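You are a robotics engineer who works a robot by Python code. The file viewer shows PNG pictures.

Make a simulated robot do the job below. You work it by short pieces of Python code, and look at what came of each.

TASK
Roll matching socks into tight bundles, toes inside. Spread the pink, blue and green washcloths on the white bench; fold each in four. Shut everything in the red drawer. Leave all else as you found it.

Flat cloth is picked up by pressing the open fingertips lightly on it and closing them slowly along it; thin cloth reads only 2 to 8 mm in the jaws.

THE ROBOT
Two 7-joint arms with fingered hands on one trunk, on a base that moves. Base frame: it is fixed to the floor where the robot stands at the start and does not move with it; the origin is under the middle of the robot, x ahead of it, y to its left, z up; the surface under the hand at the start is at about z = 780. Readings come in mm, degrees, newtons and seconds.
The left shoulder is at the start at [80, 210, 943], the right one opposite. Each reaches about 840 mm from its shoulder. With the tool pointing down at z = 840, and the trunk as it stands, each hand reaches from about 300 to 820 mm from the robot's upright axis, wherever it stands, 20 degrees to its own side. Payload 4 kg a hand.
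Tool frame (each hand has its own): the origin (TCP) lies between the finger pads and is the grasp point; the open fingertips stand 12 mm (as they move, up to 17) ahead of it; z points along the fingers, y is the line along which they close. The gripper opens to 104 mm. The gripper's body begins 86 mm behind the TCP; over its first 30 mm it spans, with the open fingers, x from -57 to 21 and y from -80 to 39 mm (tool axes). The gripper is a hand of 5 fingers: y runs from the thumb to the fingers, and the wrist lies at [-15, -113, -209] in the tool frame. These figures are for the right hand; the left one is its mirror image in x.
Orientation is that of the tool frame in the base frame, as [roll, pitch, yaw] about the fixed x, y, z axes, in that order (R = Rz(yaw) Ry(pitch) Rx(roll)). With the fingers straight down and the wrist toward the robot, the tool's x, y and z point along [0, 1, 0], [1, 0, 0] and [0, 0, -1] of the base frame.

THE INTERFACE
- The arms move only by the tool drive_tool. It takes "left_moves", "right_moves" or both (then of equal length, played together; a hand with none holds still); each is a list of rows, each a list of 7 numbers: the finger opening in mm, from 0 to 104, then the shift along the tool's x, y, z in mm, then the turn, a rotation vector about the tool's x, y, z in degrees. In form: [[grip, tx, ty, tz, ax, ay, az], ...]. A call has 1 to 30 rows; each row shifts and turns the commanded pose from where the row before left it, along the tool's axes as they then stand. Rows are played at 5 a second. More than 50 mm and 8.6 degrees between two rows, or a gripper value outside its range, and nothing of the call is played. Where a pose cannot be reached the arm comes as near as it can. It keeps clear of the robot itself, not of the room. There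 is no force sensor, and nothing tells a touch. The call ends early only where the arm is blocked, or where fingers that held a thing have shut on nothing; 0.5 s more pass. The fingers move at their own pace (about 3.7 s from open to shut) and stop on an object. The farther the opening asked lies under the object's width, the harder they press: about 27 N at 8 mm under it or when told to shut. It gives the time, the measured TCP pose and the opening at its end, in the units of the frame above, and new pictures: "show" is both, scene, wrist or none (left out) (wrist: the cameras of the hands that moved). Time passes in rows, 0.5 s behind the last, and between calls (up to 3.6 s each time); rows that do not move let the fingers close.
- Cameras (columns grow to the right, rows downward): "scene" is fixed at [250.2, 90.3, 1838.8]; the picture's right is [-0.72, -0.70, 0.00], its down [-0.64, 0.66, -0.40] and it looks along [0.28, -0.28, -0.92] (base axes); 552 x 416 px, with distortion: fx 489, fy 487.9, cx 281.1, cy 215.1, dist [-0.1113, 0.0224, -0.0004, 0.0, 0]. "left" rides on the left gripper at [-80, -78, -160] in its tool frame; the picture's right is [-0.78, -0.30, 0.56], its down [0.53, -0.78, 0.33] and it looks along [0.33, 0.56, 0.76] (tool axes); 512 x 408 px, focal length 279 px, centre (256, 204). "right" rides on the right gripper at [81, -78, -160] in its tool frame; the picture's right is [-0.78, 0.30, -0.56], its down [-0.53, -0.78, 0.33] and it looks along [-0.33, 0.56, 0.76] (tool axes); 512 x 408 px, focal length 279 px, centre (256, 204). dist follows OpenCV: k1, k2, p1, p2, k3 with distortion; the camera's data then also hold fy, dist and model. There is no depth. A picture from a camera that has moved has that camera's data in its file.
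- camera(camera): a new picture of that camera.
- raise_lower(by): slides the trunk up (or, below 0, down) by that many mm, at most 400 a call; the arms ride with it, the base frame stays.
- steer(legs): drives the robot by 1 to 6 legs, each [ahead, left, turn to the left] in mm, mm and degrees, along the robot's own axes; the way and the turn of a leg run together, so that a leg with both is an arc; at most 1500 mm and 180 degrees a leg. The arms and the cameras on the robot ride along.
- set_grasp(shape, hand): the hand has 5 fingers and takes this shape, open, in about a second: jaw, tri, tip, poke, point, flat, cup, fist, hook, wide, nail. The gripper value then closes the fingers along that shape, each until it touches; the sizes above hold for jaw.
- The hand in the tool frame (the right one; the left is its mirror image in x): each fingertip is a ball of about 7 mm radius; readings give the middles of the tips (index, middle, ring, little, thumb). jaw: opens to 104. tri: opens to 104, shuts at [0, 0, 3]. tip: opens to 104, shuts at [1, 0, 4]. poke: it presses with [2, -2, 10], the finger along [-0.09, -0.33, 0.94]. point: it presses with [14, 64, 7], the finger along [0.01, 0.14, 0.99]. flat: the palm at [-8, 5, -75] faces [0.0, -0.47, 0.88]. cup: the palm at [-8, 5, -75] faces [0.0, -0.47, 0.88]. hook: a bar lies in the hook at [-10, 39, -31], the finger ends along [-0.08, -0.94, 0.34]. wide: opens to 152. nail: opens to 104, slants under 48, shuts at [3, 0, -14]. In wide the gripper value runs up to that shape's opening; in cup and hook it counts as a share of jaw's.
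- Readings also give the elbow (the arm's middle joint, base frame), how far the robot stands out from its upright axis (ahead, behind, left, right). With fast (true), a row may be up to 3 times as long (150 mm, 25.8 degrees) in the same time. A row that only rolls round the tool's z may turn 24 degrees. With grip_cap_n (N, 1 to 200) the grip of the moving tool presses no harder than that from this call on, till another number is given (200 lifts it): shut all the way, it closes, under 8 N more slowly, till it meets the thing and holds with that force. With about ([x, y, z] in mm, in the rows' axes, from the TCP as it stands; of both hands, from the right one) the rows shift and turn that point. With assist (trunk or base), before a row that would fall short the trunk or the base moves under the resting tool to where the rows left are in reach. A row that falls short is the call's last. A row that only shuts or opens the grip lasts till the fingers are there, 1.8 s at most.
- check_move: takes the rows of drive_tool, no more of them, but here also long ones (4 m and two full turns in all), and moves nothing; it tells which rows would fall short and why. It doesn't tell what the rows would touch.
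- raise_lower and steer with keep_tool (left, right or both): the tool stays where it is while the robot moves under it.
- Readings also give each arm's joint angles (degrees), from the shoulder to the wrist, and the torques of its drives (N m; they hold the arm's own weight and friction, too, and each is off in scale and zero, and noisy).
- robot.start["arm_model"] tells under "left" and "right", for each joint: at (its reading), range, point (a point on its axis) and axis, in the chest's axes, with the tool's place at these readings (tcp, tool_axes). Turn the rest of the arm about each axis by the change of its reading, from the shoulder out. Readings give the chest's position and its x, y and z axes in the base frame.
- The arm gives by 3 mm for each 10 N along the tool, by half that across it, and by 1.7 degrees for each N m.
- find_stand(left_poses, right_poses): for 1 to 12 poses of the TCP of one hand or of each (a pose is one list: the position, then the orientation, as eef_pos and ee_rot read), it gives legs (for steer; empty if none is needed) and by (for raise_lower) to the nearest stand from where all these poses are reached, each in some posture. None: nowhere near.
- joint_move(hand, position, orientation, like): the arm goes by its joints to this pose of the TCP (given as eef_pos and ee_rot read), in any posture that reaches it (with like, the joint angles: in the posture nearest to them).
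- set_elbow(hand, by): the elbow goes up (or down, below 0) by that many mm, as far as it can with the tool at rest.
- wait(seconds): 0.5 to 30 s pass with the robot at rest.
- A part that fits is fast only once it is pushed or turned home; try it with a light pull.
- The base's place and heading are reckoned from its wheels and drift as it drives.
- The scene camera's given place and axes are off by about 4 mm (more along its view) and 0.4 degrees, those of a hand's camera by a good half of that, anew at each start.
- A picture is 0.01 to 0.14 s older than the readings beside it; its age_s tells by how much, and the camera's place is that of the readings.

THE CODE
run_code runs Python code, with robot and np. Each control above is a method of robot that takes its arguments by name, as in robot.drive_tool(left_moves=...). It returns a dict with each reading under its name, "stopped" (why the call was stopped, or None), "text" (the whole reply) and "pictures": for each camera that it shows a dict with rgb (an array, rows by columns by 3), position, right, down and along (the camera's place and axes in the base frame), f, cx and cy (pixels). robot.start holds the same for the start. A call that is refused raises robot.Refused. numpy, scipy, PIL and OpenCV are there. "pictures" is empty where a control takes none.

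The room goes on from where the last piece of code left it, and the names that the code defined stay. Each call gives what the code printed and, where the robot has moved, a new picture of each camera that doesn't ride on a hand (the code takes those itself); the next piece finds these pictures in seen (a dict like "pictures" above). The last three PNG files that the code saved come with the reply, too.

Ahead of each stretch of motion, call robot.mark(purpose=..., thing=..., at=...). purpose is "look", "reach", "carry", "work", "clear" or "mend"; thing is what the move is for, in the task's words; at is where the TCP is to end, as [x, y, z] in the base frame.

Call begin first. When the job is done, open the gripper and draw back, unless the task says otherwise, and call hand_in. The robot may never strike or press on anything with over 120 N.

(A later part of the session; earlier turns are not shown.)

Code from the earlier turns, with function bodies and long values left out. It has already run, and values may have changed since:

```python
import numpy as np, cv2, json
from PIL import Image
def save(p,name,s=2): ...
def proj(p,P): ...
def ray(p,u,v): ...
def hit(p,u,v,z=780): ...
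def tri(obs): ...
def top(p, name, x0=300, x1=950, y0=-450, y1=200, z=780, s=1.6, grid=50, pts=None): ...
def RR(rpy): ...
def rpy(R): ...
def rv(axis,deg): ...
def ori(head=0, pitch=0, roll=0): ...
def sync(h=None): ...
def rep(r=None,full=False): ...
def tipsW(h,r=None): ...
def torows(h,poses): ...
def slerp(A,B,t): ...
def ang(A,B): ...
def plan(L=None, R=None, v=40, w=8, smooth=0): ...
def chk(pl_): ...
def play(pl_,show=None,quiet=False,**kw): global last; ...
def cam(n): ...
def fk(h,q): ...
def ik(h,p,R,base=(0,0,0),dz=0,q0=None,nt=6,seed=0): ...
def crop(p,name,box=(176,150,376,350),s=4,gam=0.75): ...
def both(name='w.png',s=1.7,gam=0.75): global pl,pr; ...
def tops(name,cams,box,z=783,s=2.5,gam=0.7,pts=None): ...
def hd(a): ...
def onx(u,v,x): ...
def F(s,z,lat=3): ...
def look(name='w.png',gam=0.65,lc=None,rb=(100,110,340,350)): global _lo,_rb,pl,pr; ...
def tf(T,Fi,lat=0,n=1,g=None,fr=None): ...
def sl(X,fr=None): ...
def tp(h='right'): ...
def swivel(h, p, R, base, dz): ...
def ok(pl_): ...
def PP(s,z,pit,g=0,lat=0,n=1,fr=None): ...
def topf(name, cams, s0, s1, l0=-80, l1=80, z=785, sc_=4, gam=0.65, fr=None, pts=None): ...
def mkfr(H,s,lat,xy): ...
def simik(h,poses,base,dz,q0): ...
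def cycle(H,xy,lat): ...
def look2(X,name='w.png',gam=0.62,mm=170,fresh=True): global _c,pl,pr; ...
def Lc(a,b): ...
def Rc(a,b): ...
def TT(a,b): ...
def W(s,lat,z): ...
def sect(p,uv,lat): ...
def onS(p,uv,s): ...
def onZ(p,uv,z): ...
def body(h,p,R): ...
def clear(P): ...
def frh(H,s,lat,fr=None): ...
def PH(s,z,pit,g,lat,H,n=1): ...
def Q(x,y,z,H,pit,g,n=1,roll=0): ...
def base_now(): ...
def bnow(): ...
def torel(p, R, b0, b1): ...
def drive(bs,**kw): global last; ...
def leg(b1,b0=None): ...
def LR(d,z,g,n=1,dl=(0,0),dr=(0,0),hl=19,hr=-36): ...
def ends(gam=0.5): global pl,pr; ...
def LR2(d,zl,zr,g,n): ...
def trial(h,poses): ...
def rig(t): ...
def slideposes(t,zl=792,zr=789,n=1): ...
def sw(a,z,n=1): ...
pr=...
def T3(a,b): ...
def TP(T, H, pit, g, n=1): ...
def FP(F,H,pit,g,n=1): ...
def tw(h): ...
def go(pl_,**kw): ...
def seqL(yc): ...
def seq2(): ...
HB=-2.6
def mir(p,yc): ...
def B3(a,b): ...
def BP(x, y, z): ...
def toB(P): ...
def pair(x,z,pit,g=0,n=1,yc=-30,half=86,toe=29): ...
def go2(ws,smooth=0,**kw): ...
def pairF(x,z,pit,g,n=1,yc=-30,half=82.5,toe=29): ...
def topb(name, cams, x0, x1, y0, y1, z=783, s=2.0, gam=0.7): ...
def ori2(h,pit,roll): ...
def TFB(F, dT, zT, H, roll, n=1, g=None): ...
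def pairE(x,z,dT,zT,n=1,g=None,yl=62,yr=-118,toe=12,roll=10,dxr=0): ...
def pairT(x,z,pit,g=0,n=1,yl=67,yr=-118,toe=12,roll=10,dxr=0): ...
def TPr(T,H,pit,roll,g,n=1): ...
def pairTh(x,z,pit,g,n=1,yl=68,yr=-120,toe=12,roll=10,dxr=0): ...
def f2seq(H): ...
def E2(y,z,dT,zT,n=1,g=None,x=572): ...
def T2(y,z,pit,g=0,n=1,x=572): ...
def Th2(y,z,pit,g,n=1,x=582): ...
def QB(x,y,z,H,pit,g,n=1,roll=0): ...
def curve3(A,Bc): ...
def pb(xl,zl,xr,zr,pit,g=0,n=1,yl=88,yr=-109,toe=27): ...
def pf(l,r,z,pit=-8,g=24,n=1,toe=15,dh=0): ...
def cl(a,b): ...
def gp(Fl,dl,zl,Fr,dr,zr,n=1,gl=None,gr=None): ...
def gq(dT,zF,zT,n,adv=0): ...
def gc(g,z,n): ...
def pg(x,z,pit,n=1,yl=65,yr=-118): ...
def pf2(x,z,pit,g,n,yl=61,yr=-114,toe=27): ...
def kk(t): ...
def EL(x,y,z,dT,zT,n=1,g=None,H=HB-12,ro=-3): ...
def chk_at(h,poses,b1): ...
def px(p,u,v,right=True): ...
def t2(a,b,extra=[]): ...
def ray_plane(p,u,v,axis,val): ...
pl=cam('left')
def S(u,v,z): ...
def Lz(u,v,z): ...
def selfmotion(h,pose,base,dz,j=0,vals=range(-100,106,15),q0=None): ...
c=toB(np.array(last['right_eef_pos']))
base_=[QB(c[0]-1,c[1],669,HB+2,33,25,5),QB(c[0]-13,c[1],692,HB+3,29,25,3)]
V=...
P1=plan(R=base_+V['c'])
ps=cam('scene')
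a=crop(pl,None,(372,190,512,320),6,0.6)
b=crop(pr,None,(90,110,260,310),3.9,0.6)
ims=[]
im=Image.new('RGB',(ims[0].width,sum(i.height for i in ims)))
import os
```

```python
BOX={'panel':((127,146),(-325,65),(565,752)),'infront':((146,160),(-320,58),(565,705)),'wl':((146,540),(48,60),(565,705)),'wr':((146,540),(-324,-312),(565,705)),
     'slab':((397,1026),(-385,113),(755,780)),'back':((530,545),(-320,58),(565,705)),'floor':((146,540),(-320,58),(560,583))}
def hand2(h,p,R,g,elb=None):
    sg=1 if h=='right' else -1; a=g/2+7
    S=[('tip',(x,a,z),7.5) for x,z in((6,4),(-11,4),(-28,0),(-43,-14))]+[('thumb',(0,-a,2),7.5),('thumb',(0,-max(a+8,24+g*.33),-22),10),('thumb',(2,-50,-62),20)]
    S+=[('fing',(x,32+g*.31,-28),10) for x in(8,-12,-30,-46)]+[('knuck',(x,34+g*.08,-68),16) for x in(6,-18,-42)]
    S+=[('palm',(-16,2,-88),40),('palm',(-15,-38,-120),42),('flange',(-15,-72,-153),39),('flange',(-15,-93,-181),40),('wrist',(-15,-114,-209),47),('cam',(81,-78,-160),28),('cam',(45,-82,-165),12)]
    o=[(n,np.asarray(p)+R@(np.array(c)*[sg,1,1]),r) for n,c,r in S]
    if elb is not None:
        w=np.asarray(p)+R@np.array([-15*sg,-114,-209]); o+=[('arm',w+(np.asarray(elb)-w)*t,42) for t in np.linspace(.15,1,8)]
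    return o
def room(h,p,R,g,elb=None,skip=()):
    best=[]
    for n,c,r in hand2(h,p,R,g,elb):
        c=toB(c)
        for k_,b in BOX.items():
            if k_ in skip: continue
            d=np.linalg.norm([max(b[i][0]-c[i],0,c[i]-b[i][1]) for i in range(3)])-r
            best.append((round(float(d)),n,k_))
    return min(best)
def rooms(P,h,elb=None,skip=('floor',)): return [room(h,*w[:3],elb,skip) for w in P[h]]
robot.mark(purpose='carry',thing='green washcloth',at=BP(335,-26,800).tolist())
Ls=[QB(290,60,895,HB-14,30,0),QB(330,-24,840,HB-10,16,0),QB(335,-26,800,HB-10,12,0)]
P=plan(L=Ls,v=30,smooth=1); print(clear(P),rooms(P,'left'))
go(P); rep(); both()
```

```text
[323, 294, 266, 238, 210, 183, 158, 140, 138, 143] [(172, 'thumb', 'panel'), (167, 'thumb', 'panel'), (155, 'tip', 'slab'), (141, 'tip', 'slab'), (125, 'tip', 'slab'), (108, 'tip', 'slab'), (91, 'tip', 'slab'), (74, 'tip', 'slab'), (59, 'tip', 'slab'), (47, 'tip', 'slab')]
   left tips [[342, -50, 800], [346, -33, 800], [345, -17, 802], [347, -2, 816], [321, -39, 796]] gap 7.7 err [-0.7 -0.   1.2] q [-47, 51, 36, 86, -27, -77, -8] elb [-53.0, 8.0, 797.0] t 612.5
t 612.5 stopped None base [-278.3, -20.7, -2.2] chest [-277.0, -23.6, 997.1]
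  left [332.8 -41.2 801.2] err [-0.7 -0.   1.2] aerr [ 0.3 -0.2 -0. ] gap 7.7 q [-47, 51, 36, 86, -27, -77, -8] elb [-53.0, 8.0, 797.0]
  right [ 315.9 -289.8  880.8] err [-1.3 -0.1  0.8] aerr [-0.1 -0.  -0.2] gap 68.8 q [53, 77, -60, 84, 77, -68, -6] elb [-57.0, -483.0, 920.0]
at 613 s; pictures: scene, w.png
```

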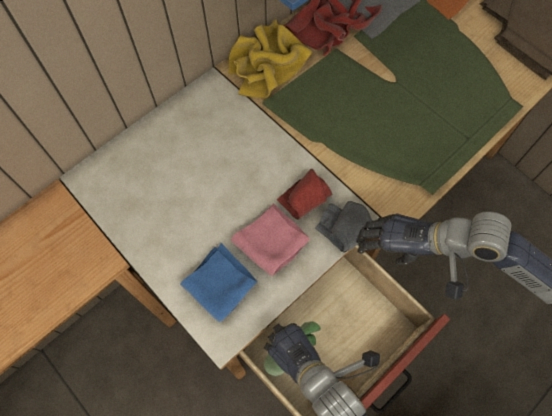

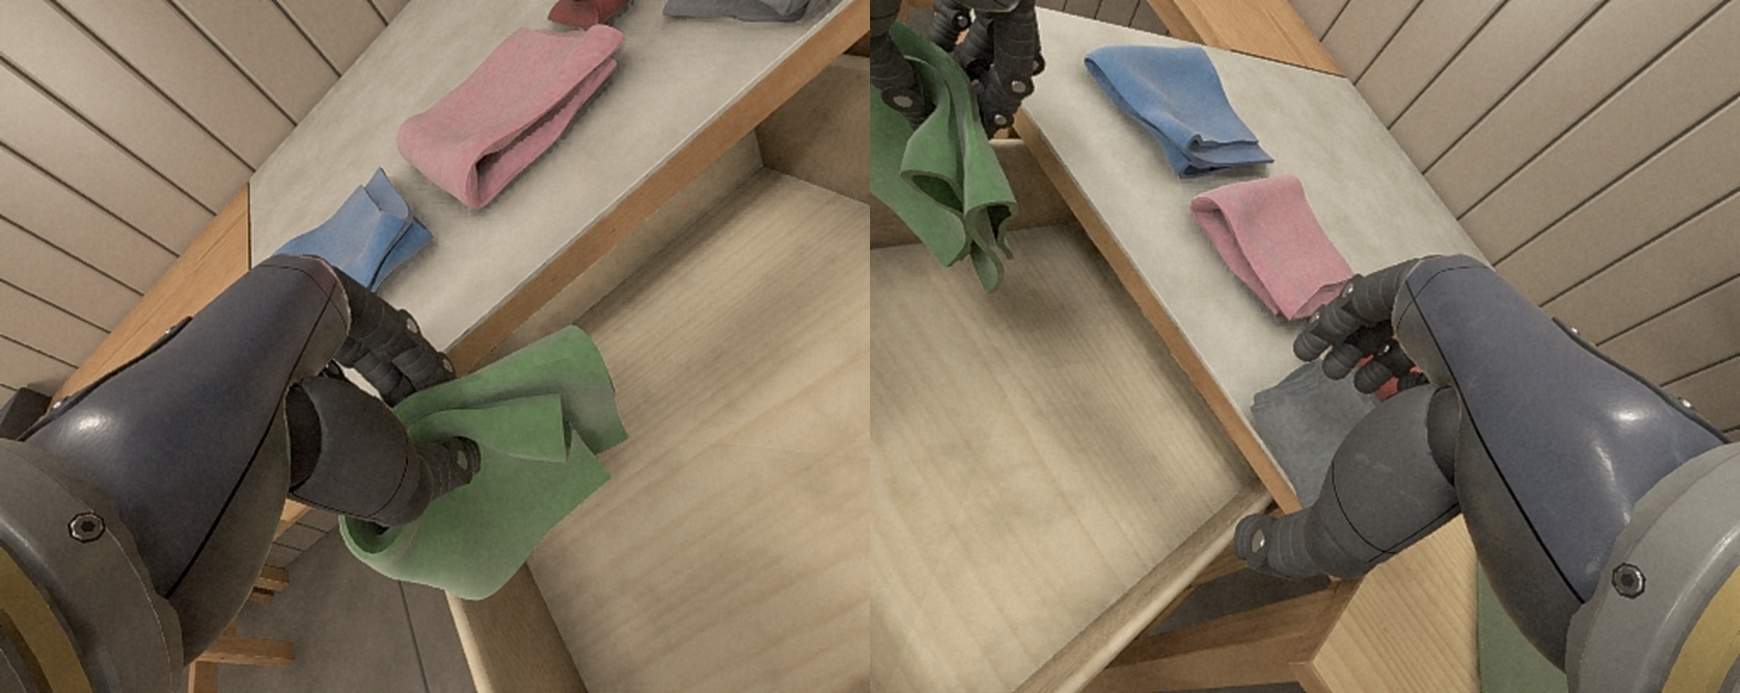

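```python
print([ (np.round(toB(X)),e) for X,e in (B3((611,477),(947,265)),B3((627,437),(992,293)),B3((563,394),(905,175)))])
last=robot.set_elbow(hand='left',by=190); rep()
Ls=[QB(340,-26,690,HB-10,10,0),QB(312,-26,645,HB-10,8,0),QB(305,-26,615,HB-10,6,0),QB(360,-26,612,HB-10,10,0),QB(415,-26,612,HB-10,15,0)]
P=plan(L=Ls,v=25); print(ok(P),clear(P))
sm=simik('left',P['left'],bnow(),54,last['left_joint angles'])
for w,s_ in zip(P['left'],sm): print(np.round(toB(w[0])),np.round(s_[2]),room('left',*w,s_[2],('floor',)),room('left',*w,last['left_elbow'],('floor',)))
```

```text
[(array([328., -59., 706.]), 0.3), (array([349., -77., 690.]), 0.6), (array([294., -78., 819.]), 12.2)]
t 615.2 stopped None base [-278.3, -20.7, -2.2] chest [-277.0, -23.8, 998.7]
  left [332.7 -41.3 801. ] err [-0.8 -0.1  1. ] aerr [ 0.2 -0.  -0.2] gap 7.7 q [-66, 87, 90, 86, -57, -49, -42] elb [-98.0, -101.0, 984.0]
  right [ 316.  -289.7  880.6] err [-1.2 -0.   0.6] aerr [-0.1 -0.  -0.2] gap 68.8 q [53, 77, -60, 84, 77, -68, -6] elb [-58.0, -483.0, 921.0]
True [153, 164, 177, 182, 184, 191, 199, 207, 212, 218, 213, 208, 204, 202, 200, 200]
[336. -26. 778.] [-95. -94. 947.] (32, 'fing', 'slab') (32, 'fing', 'slab')
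[337. -26. 756.] [-94. -87. 916.] (18, 'fing', 'slab') (18, 'fing', 'slab')
[338. -26. 734.] [-95. -79. 892.] (15, 'fing', 'slab') (15, 'fing', 'slab')
[339. -26. 712.] [-95. -70. 872.] (14, 'knuck', 'slab') (14, 'knuck', 'slab')
[340. -26. 690.] [-95. -61. 854.] (12, 'knuck', 'slab') (12, 'knuck', 'slab')
[331. -26. 675.] [-104.  -53.  837.] (22, 'knuck', 'slab') (22, 'knuck', 'slab')
[321. -26. 660.] [-112.  -45.  821.] (23, 'fing', 'wl') (23, 'fing', 'wl')
[312. -26. 645.] [-121.  -34.  804.] (23, 'knuck', 'wl') (23, 'knuck', 'wl')
[308. -26. 630.] [-122.  -24.  793.] (18, 'palm', 'wl') (18, 'palm', 'wl')
[305. -26. 615.] [-124.  -15.  784.] (13, 'arm', 'panel') (15, 'palm', 'wl')
[323. -26. 614.] [-110.   -9.  782.] (9, 'arm', 'panel') (13, 'palm', 'wl')
[342. -26. 613.] [-97.  -4. 784.] (4, 'arm', 'panel') (12, 'palm', 'wl')
[360. -26. 612.] [-83.  -0. 787.] (1, 'arm', 'panel') (11, 'palm', 'wl')
[378. -26. 612.] [-70.   4. 790.] (-1, 'arm', 'panel') (9, 'palm', 'wl')
[397. -26. 612.] [-57.   8. 794.] (-3, 'arm', 'panel') (8, 'palm', 'wl')
[415. -26. 612.] [-43.  13. 800.] (-4, 'arm', 'panel') (7, 'palm', 'wl')
at 615 s; pictures: scene
```

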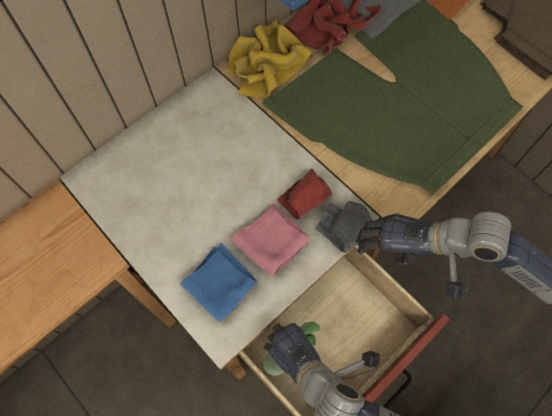

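```python
for z in(690,705): print(np.round(toB(hit(pl,475/1.7,598/1.7,z))),np.round(toB(hit(pl,345/1.7,545/1.7,z+110))))
robot.mark(purpose='carry',thing='green washcloth',at=BP(338,-36,700).tolist())
P=plan(L=[QB(338,-36,700,HB-10,12,0,4)]); print(rooms(P,'left')); go(P); rep(); both()
```

```text
[325.  46. 690.] [325.  36. 800.]
[318.  38. 705.] [313.  23. 815.]
[(30, 'fing', 'slab'), (18, 'fing', 'slab'), (17, 'fing', 'slab'), (17, 'knuck', 'slab')]
   left tips [[344, -60, 700], [348, -44, 700], [347, -27, 702], [349, -12, 716], [323, -49, 696]] gap 7.7 err [-1.2 -0.1  1.2] q [-65, 76, 97, 80, -45, -40, -44] elb [-99.0, -92.0, 925.0] t 617.2
t 617.2 stopped None base [-278.3, -20.7, -2.2] chest [-277.0, -23.8, 997.5]
  left [334.8 -51.4 701.2] err [-1.2 -0.1  1.2] aerr [ 0.3 -0.2 -0. ] gap 7.7 q [-65, 76, 97, 80, -45, -40, -44] elb [-99.0, -92.0, 925.0]
  right [ 316.  -289.8  880.7] err [-1.2 -0.1  0.7] aerr [-0.1 -0.  -0.2] gap 68.8 q [53, 77, -60, 84, 77, -68, -6] elb [-57.0, -483.0, 920.0]
at 617 s; pictures: scene, w.png
```

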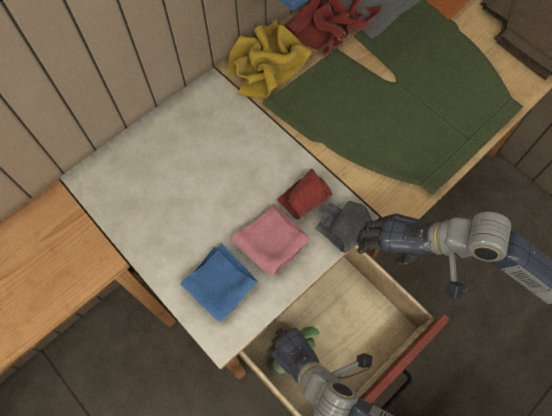

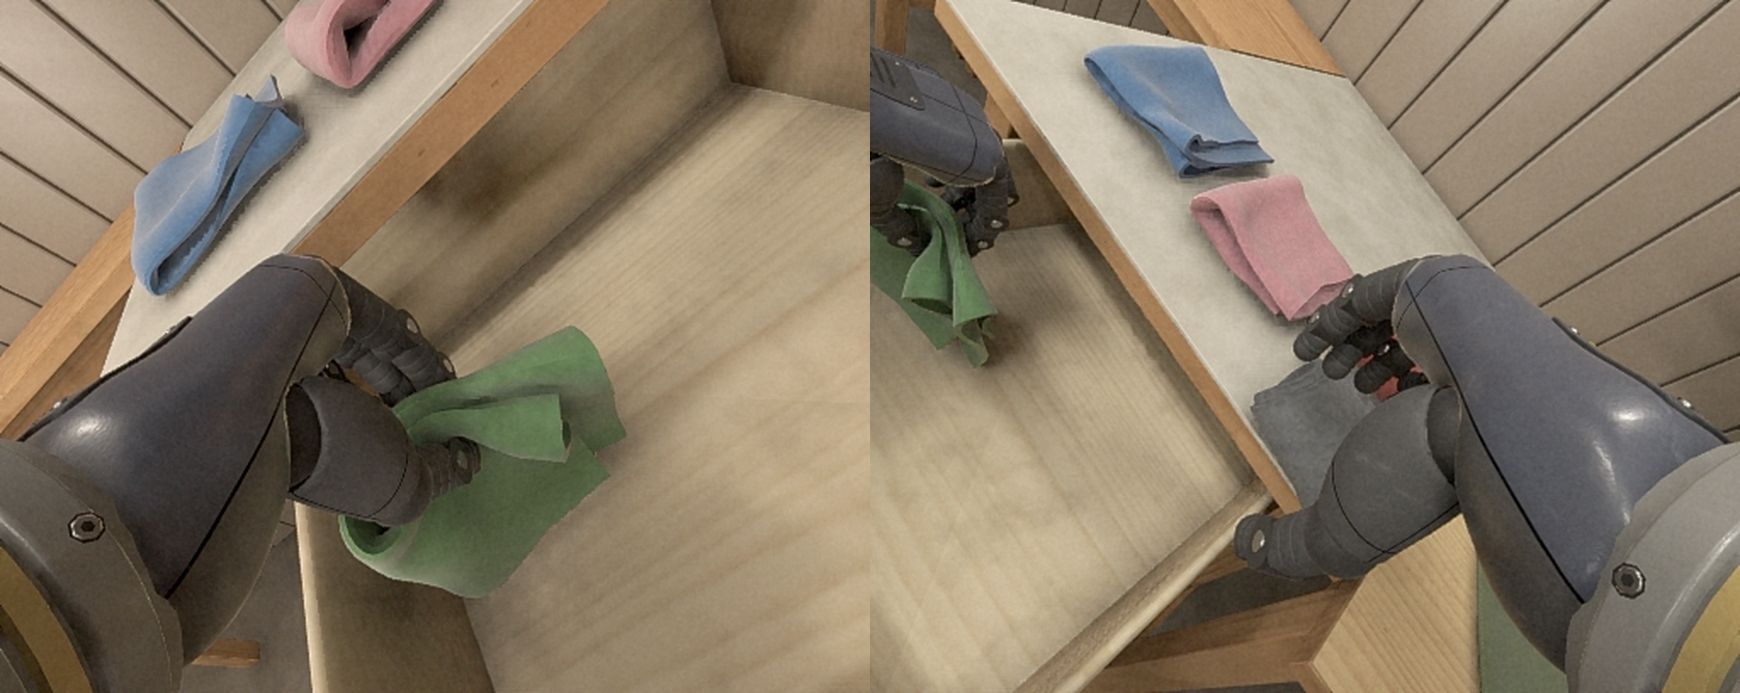

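```python
Y=-34
Ls=[QB(342,Y,690,HB-10,13,0),QB(322,Y,679,HB-10,11,0),QB(290,Y,666,HB-10,8,0),QB(268,Y,648,HB-10,4,0),QB(270,Y,630,HB-10,2,0)]
P=plan(L=Ls,v=18); print(ok(P))
el=np.array(last['left_elbow'])
for w in P['left']: print(np.round(toB(w[0])),room('left',*w,el+[-40,0,-50],('floor',)))
```

```text
True
[342. -34. 690.] (14, 'knuck', 'slab')
[332. -34. 684.] (23, 'knuck', 'slab')
[322. -34. 679.] (32, 'fing', 'wl')
[306. -34. 672.] (31, 'fing', 'wl')
[290. -34. 666.] (32, 'fing', 'wl')
[279. -34. 657.] (31, 'flange', 'panel')
[268. -34. 648.] (22, 'flange', 'panel')
[269. -34. 639.] (20, 'flange', 'panel')
[270. -34. 630.] (17, 'cam', 'panel')
at 617 s; pictures: scene
```

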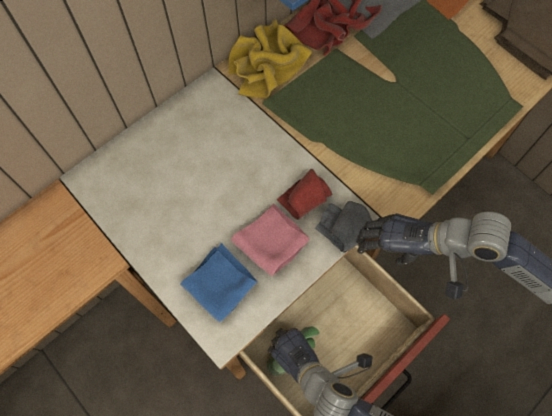

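```python
robot.mark(purpose='carry',thing='green washcloth',at=BP(264,-34,632).tolist())
Ls=[QB(343,Y,691,HB-10,13,0),QB(322,Y,680,HB-10,11,0),QB(288,Y,667,HB-10,8,0),QB(263,Y,650,HB-10,4,0),QB(263,Y,634,HB-10,2,0)]
P=plan(L=Ls,v=18); print(rooms(P,'left',el+[-40,0,-50])); go(P); rep(); both()
```

```text
[(13, 'knuck', 'slab'), (22, 'knuck', 'slab'), (32, 'fing', 'wl'), (32, 'fing', 'wl'), (31, 'fing', 'wl'), (32, 'fing', 'wl'), (30, 'flange', 'panel'), (21, 'flange', 'panel'), (15, 'flange', 'panel')]
   left tips [[270, -53, 632], [273, -38, 632], [273, -21, 635], [277, -7, 649], [248, -44, 632]] gap 7.4 err [-1.2  0.1  1.2] q [-72, 73, 104, 85, -47, -42, -42] elb [-134.0, -98.0, 915.0] t 619.5
t 619.5 stopped None base [-278.3, -20.7, -2.2] chest [-277.0, -23.8, 998.3]
  left [260.  -45.8 635.2] err [-1.2  0.1  1.2] aerr [ 0.2 -0.2  0.1] gap 7.4 q [-72, 73, 104, 85, -47, -42, -42] elb [-134.0, -98.0, 915.0]
  right [ 316.1 -289.7  880.5] err [-1.1 -0.   0.5] aerr [-0.1 -0.  -0.2] gap 68.8 q [53, 77, -60, 84, 77, -68, -6] elb [-57.0, -483.0, 920.0]
at 619 s; pictures: scene, w.png
```

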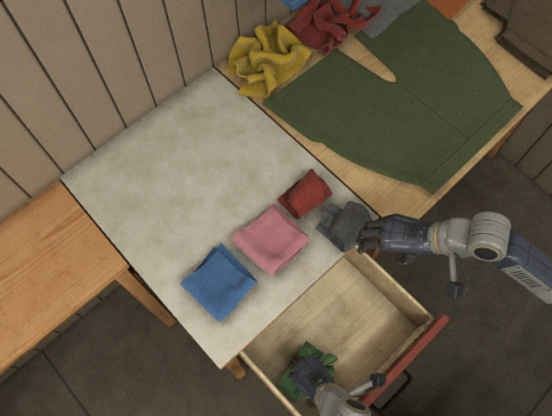

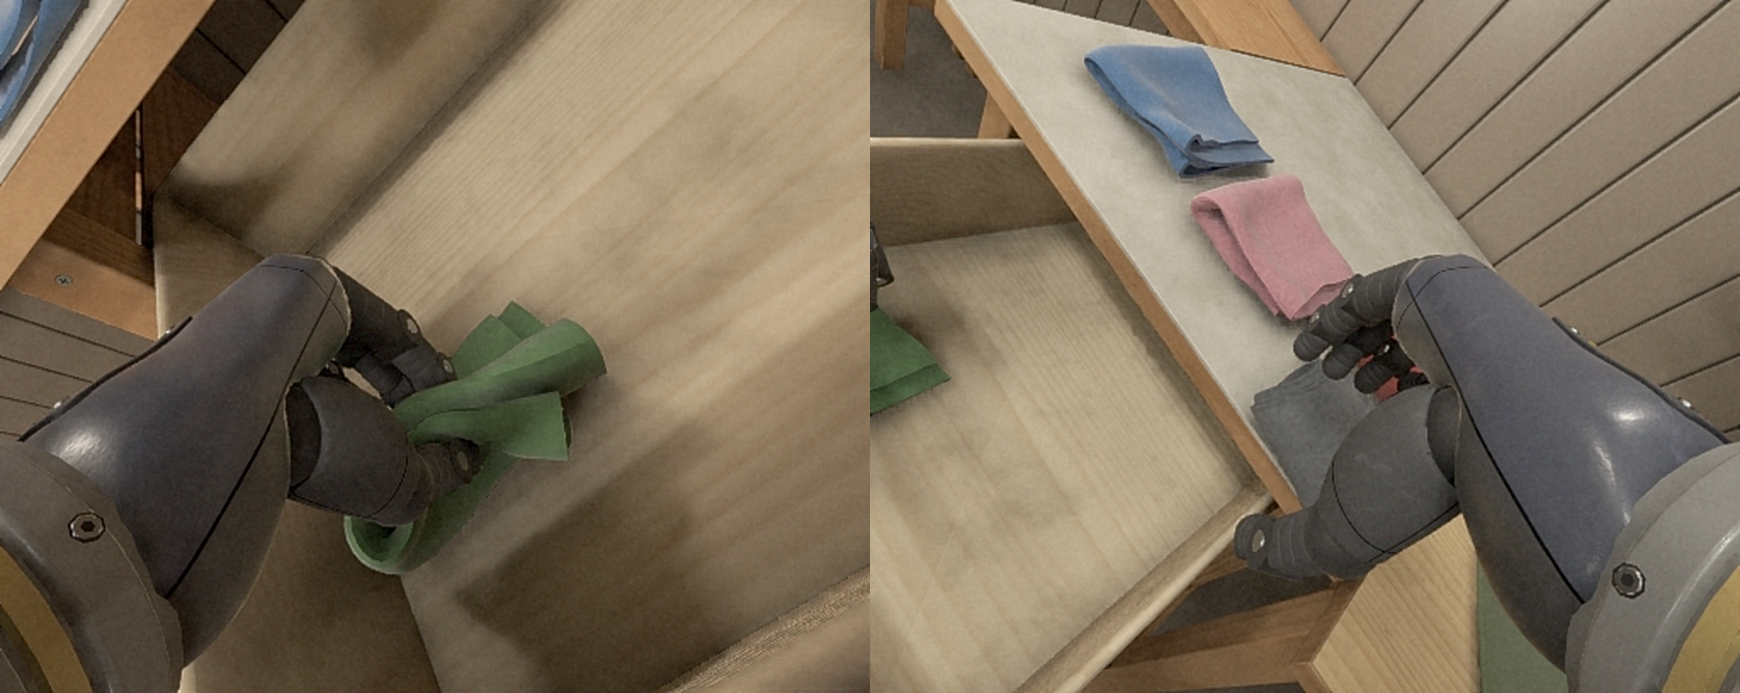

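```python
el=np.array(last['left_elbow'])
Ls=[QB(266,Y,622,HB-10,1,0),QB(272,Y,611,HB-10,0,0),QB(282,Y,603,HB-10,1,0)]
P=plan(L=Ls,v=8); print(rooms(P,'left',el+[0,0,-20])); go(P); rep(); both()
topb('t.png',[pl,pr,cam('scene')],160,460,-160,80,z=592,s=2)
```

```text
[(13, 'cam', 'panel'), (11, 'cam', 'panel'), (11, 'cam', 'panel'), (12, 'cam', 'panel'), (13, 'cam', 'panel'), (13, 'flange', 'panel')]
   left tips [[288, -54, 603], [291, -38, 603], [291, -22, 606], [295, -8, 620], [266, -44, 604]] gap 7.7 err [-1.8  0.5  3.7] q [-67, 70, 104, 77, -48, -40, -40] elb [-110.0, -88.0, 901.0] t 621.0
t 621.0 stopped None base [-278.3, -20.7, -2.2] chest [-277.8, -23.8, 998.4]
  left [278.4 -46.3 606.7] err [-1.8  0.5  3.7] aerr [0.1 0.1 0.1] gap 7.7 q [-67, 70, 104, 77, -48, -40, -40] elb [-110.0, -88.0, 901.0]
  right [ 315.5 -289.8  880.9] err [-1.7 -0.1  0.9] aerr [-0.  -0.1 -0.2] gap 68.8 q [53, 77, -60, 84, 77, -68, -6] elb [-57.0, -483.0, 921.0]
at 621 s; pictures: scene, w.png, t.png
```

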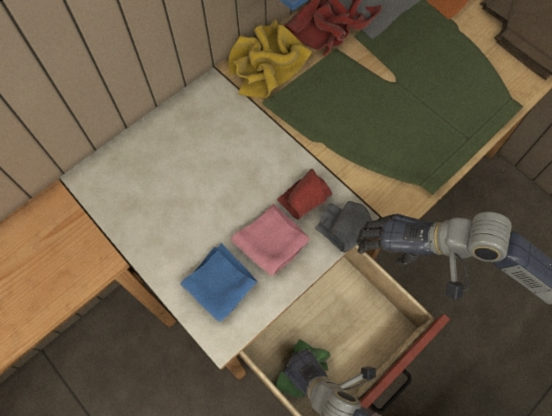

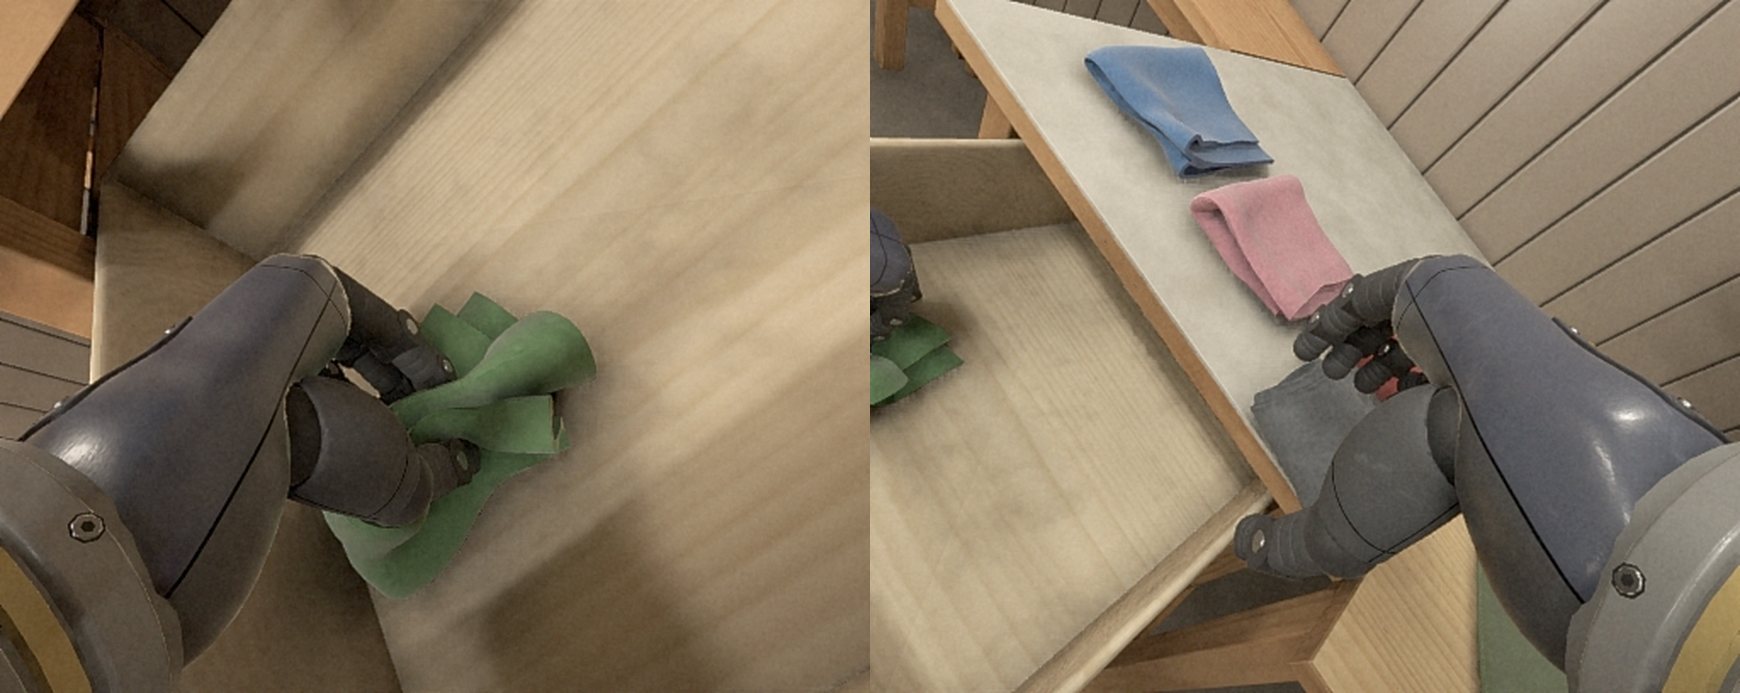

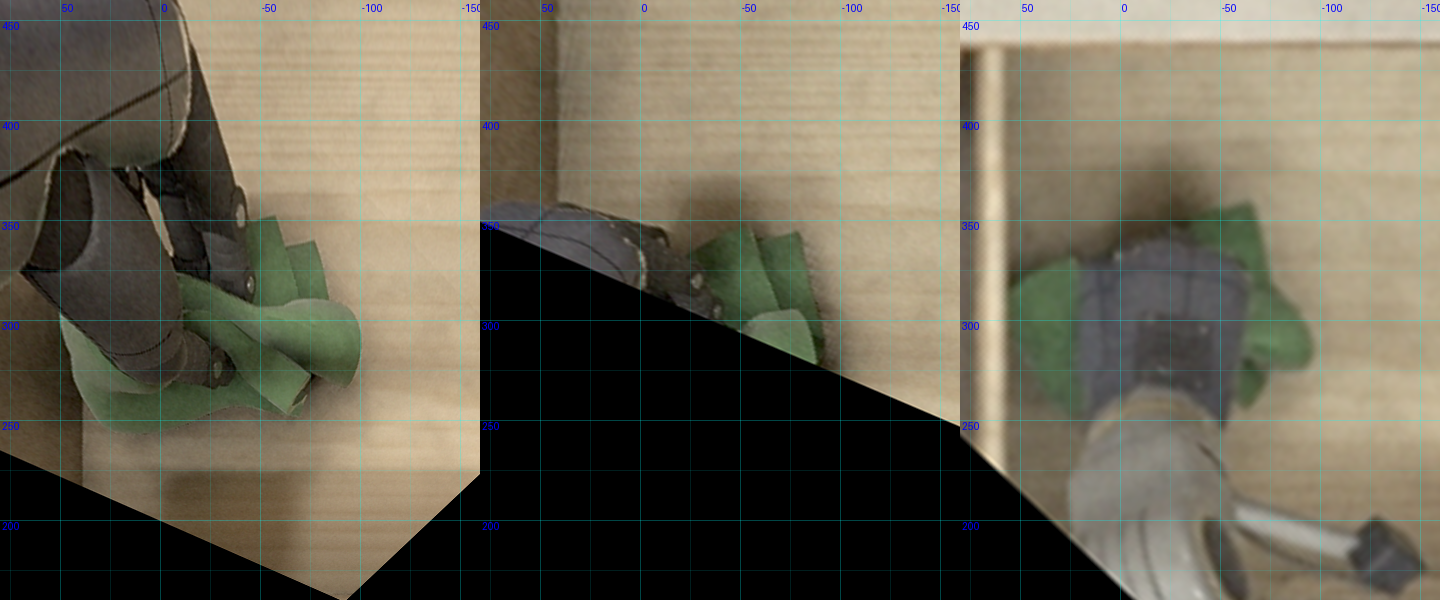

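```python
robot.mark(purpose='mend',thing='green washcloth',at=BP(366,-58,704).tolist())
Ls=[QB(270,Y,622,HB-10,1,0),QB(274,Y-2,650,HB-10,6,0),QB(312,-46,688,HB-11,15,0),QB(364,-58,708,HB-12,27,0)]
P=plan(L=Ls,v=20,smooth=1); print(rooms(P,'left',el+[0,0,-10])); go(P); rep(); both()
L2=[QB(368,-58,692,HB-12,27,0),QB(347,-53,679,HB-12,22,0),QB(313,-46,661,HB-12,14,0),QB(283,-40,639,HB-12,6,0),QB(269,-36,620,HB-12,1,0),QB(270,-36,609,HB-12,0,0)]
P=plan(L=L2,v=16); print(ok(P),rooms(P,'left',el+[0,0,-10]))
```

```text
[(13, 'cam', 'panel'), (16, 'cam', 'panel'), (19, 'cam', 'panel'), (24, 'flange', 'panel'), (32, 'flange', 'panel'), (40, 'fing', 'wl'), (45, 'knuck', 'slab'), (34, 'knuck', 'slab'), (18, 'fing', 'slab'), (1, 'fing', 'slab')]
   left tips [[372, -84, 711], [375, -67, 712], [373, -50, 712], [372, -35, 725], [352, -73, 702]] gap 7.7 err [-0.6  0.2  1.9] q [-68, 65, 92, 79, -18, -31, -54] elb [-119.0, -78.0, 870.0] t 623.5
t 623.5 stopped None base [-278.3, -20.7, -2.2] chest [-277.1, -23.8, 998.0]
  left [360.4 -74.3 709.9] err [-0.6  0.2  1.9] aerr [-0.1 -0.1  0. ] gap 7.7 q [-68, 65, 92, 79, -18, -31, -54] elb [-119.0, -78.0, 870.0]
  right [ 315.9 -289.8  880.6] err [-1.3 -0.1  0.6] aerr [-0.1 -0.  -0.2] gap 68.8 q [53, 77, -60, 84, 77, -68, -6] elb [-57.0, -483.0, 920.0]
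True [(7, 'fing', 'slab'), (5, 'knuck', 'slab'), (12, 'knuck', 'slab'), (19, 'knuck', 'slab'), (28, 'knuck', 'slab'), (35, 'cam', 'panel'), (31, 'cam', 'panel'), (27, 'cam', 'panel'), (23, 'cam', 'panel'), (19, 'cam', 'panel'), (14, 'cam', 'panel'), (10, 'cam', 'panel'), (7, 'cam', 'panel')]
at 624 s; pictures: scene, w.png
```

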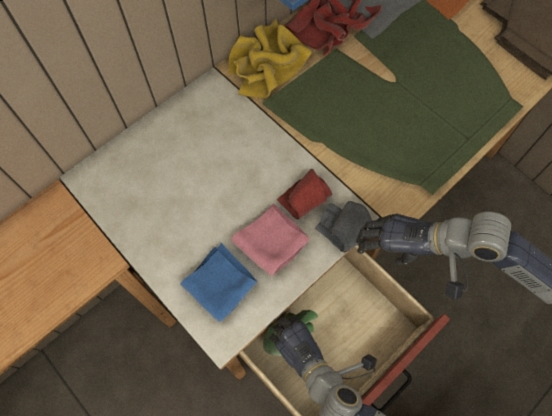

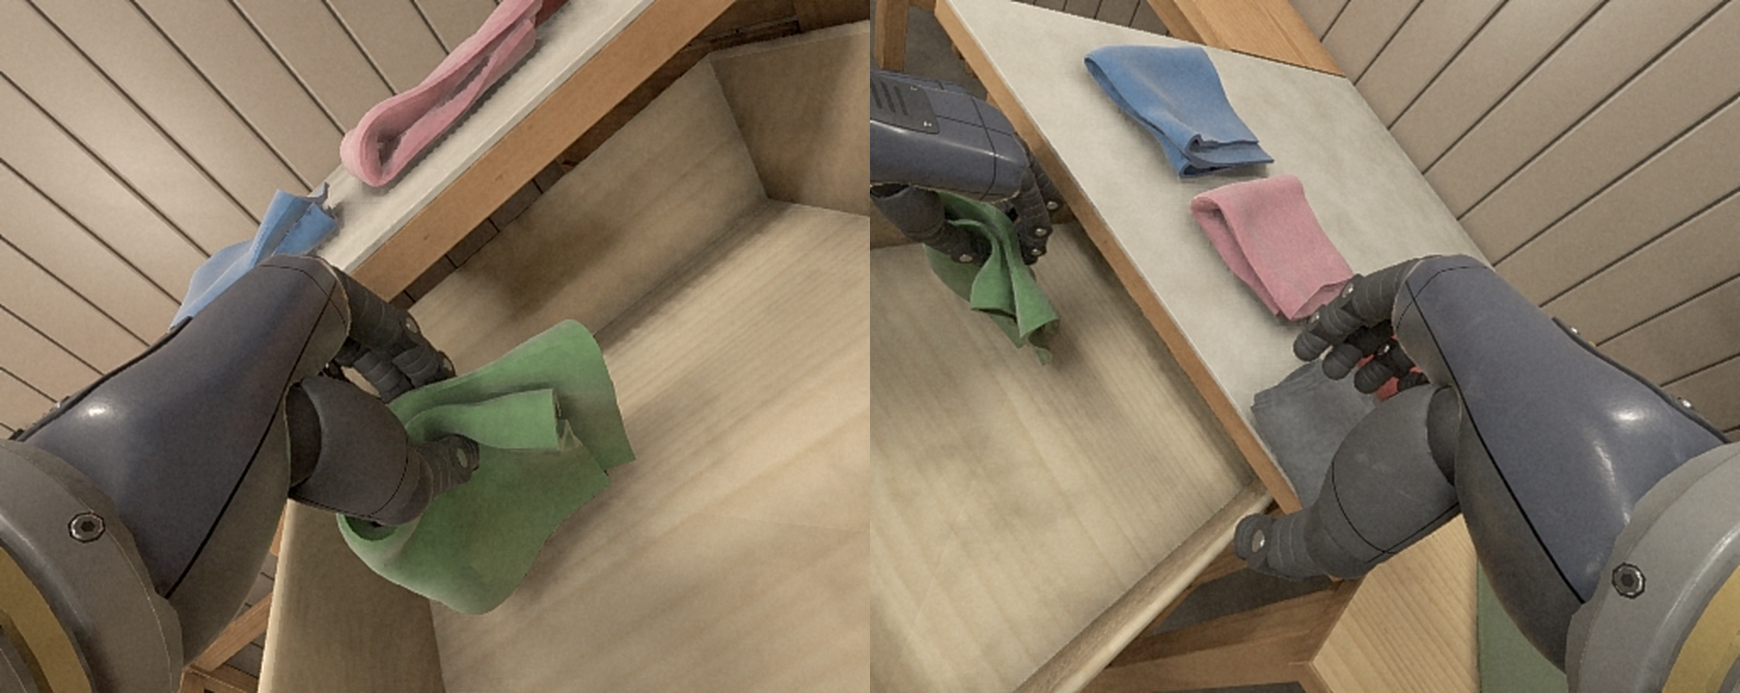

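```python
robot.mark(purpose='carry',thing='green washcloth',at=BP(266,-36,620).tolist())
L2=[QB(368,-58,692,HB-12,27,0),QB(347,-53,680,HB-12,22,0),QB(313,-46,663,HB-12,14,0),QB(282,-40,642,HB-12,6,0),QB(265,-36,622,HB-12,0,0)]
P=plan(L=L2,v=16); print(rooms(P,'left',el+[0,0,-10])); go(P); rep(); both()
topb('t.png',[pl,pr,cam('scene')],160,460,-160,80,z=592,s=2)
```

```text
[(7, 'fing', 'slab'), (5, 'knuck', 'slab'), (12, 'knuck', 'slab'), (19, 'knuck', 'slab'), (28, 'knuck', 'slab'), (36, 'cam', 'panel'), (33, 'cam', 'panel'), (29, 'cam', 'panel'), (25, 'cam', 'panel'), (21, 'cam', 'panel'), (16, 'cam', 'panel'), (12, 'cam', 'panel')]
   left tips [[272, -55, 620], [275, -39, 621], [275, -23, 623], [280, -9, 637], [250, -45, 621]] gap 7.4 err [-1.2  1.   1.9] q [-70, 72, 104, 82, -48, -44, -43] elb [-121.0, -95.0, 912.0] t 626.7
t 626.7 stopped None base [-278.3, -20.7, -2.2] chest [-277.1, -23.8, 998.1]
  left [261.9 -47.  623.9] err [-1.2  1.   1.9] aerr [ 0.   0.1 -0. ] gap 7.4 q [-70, 72, 104, 82, -48, -44, -43] elb [-121.0, -95.0, 912.0]
  right [ 316.  -289.7  880.9] err [-1.2 -0.   0.9] aerr [-0.1 -0.  -0.2] gap 68.8 q [53, 77, -60, 84, 77, -68, -6] elb [-57.0, -483.0, 921.0]
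at 627 s; pictures: scene, w.png, t.png
```

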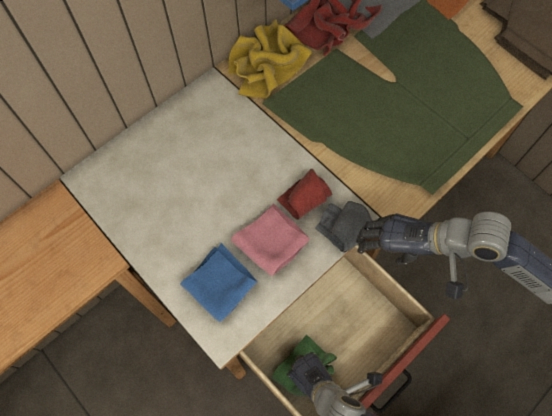

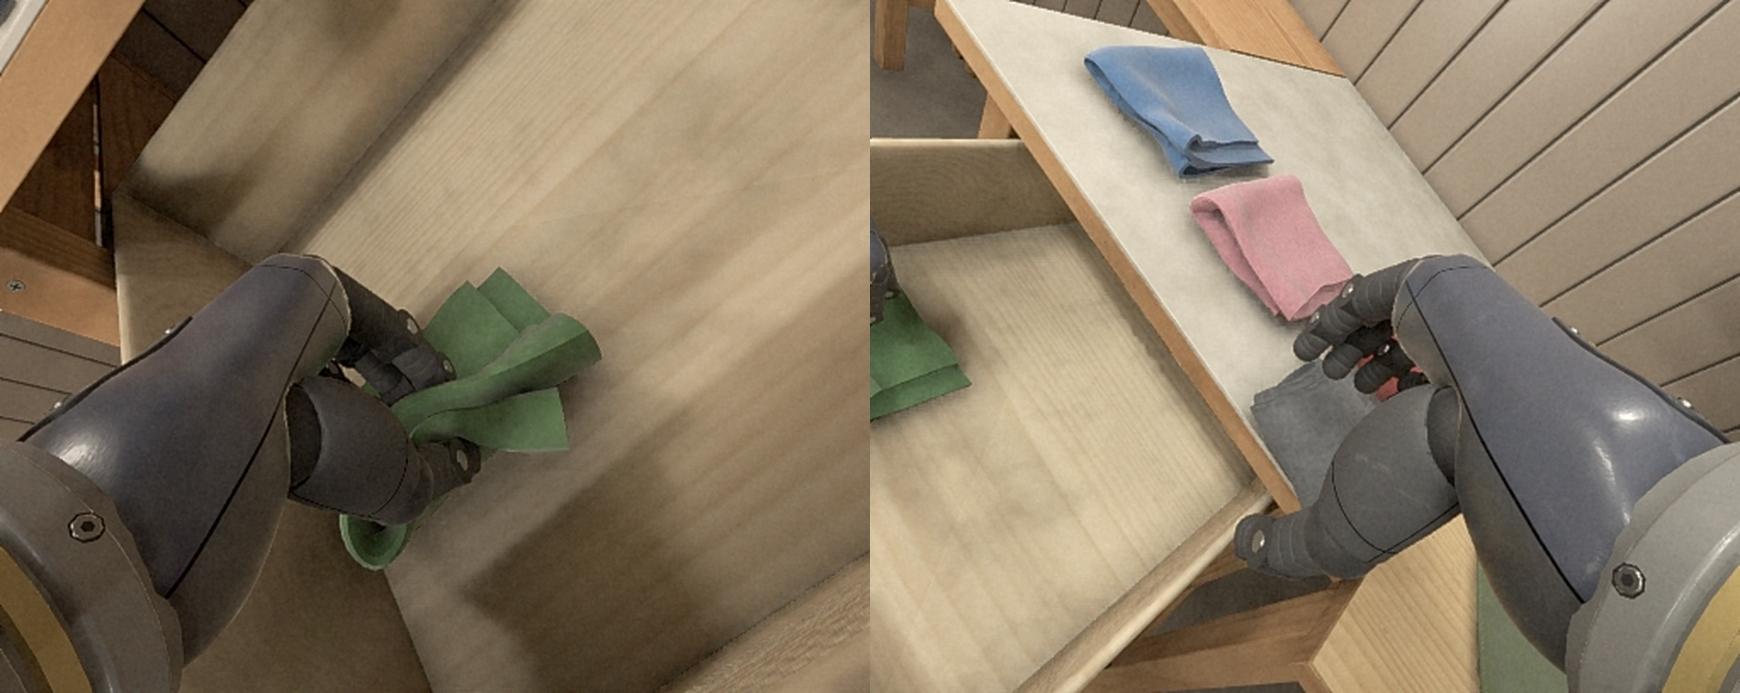

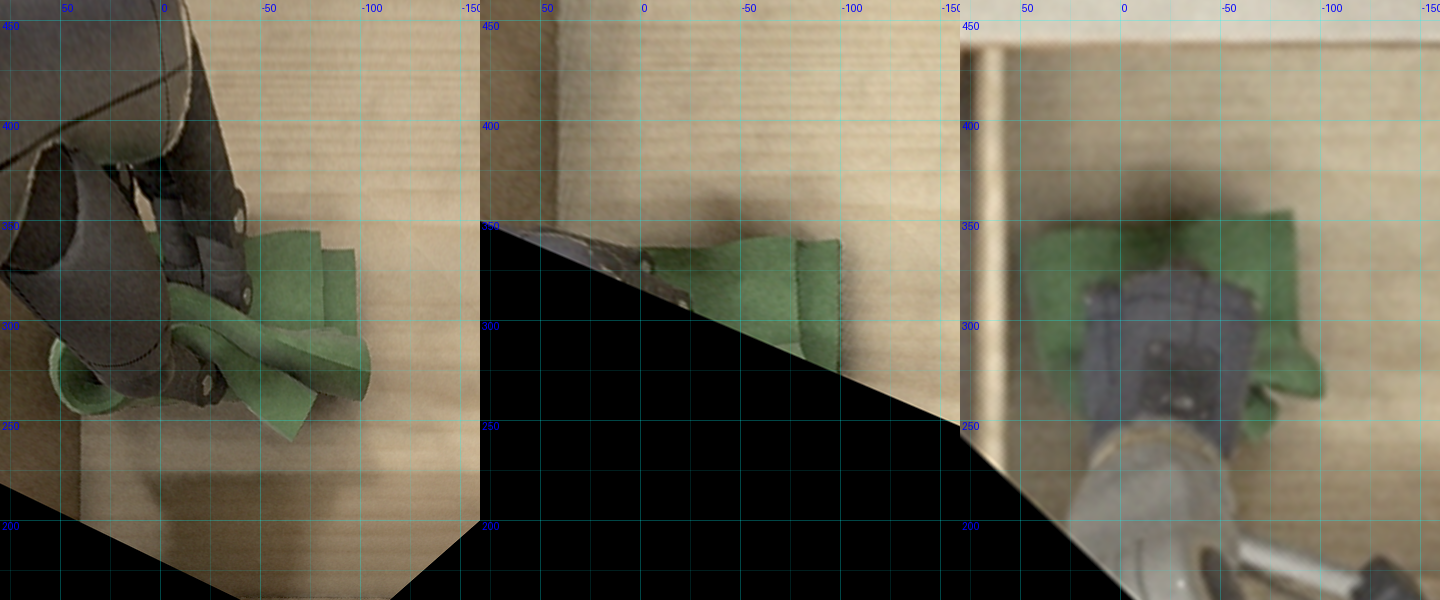

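```python
robot.mark(purpose='clear',thing='green washcloth',at=BP(243,-32,628).tolist())
H=HB-12
L2=[FP(BP(274,-38,619),H,-4,18,3),FP(BP(275,-38,615),H,-12,44,5),FP(BP(275,-38,615),H,-16,60,3)]
P=plan(L=L2); print(rooms(P,'left',el+[0,0,-10])); go(P); rep(); both()
topb('t.png',[pl,pr,cam('scene')],160,460,-160,80,z=598,s=2)
```

```text
[(14, 'cam', 'panel'), (17, 'cam', 'panel'), (20, 'cam', 'panel'), (23, 'cam', 'panel'), (26, 'cam', 'panel'), (29, 'cam', 'panel'), (29, 'palm', 'wl'), (29, 'palm', 'wl'), (29, 'palm', 'wl'), (29, 'palm', 'wl'), (29, 'palm', 'wl')]
   left tips [[271, -55, 617], [275, -39, 617], [280, -23, 621], [290, -11, 632], [202, -31, 639]] gap 59.4 err [-1.1  0.5  2.3] q [-64, 77, 102, 76, -69, -57, -31] elb [-92.0, -92.0, 935.0] t 629.4
t 629.4 stopped None base [-278.3, -20.7, -2.2] chest [-277.0, -23.8, 997.5]
  left [238.5 -41.2 631.2] err [-1.1  0.5  2.3] aerr [ 0.1 -0.2  0.1] gap 59.4 q [-64, 77, 102, 76, -69, -57, -31] elb [-92.0, -92.0, 935.0]
  right [ 315.9 -289.8  880.6] err [-1.3 -0.1  0.6] aerr [-0.1 -0.  -0.2] gap 68.8 q [53, 77, -60, 84, 77, -68, -6] elb [-57.0, -483.0, 920.0]
at 629 s; pictures: scene, w.png, t.png
```

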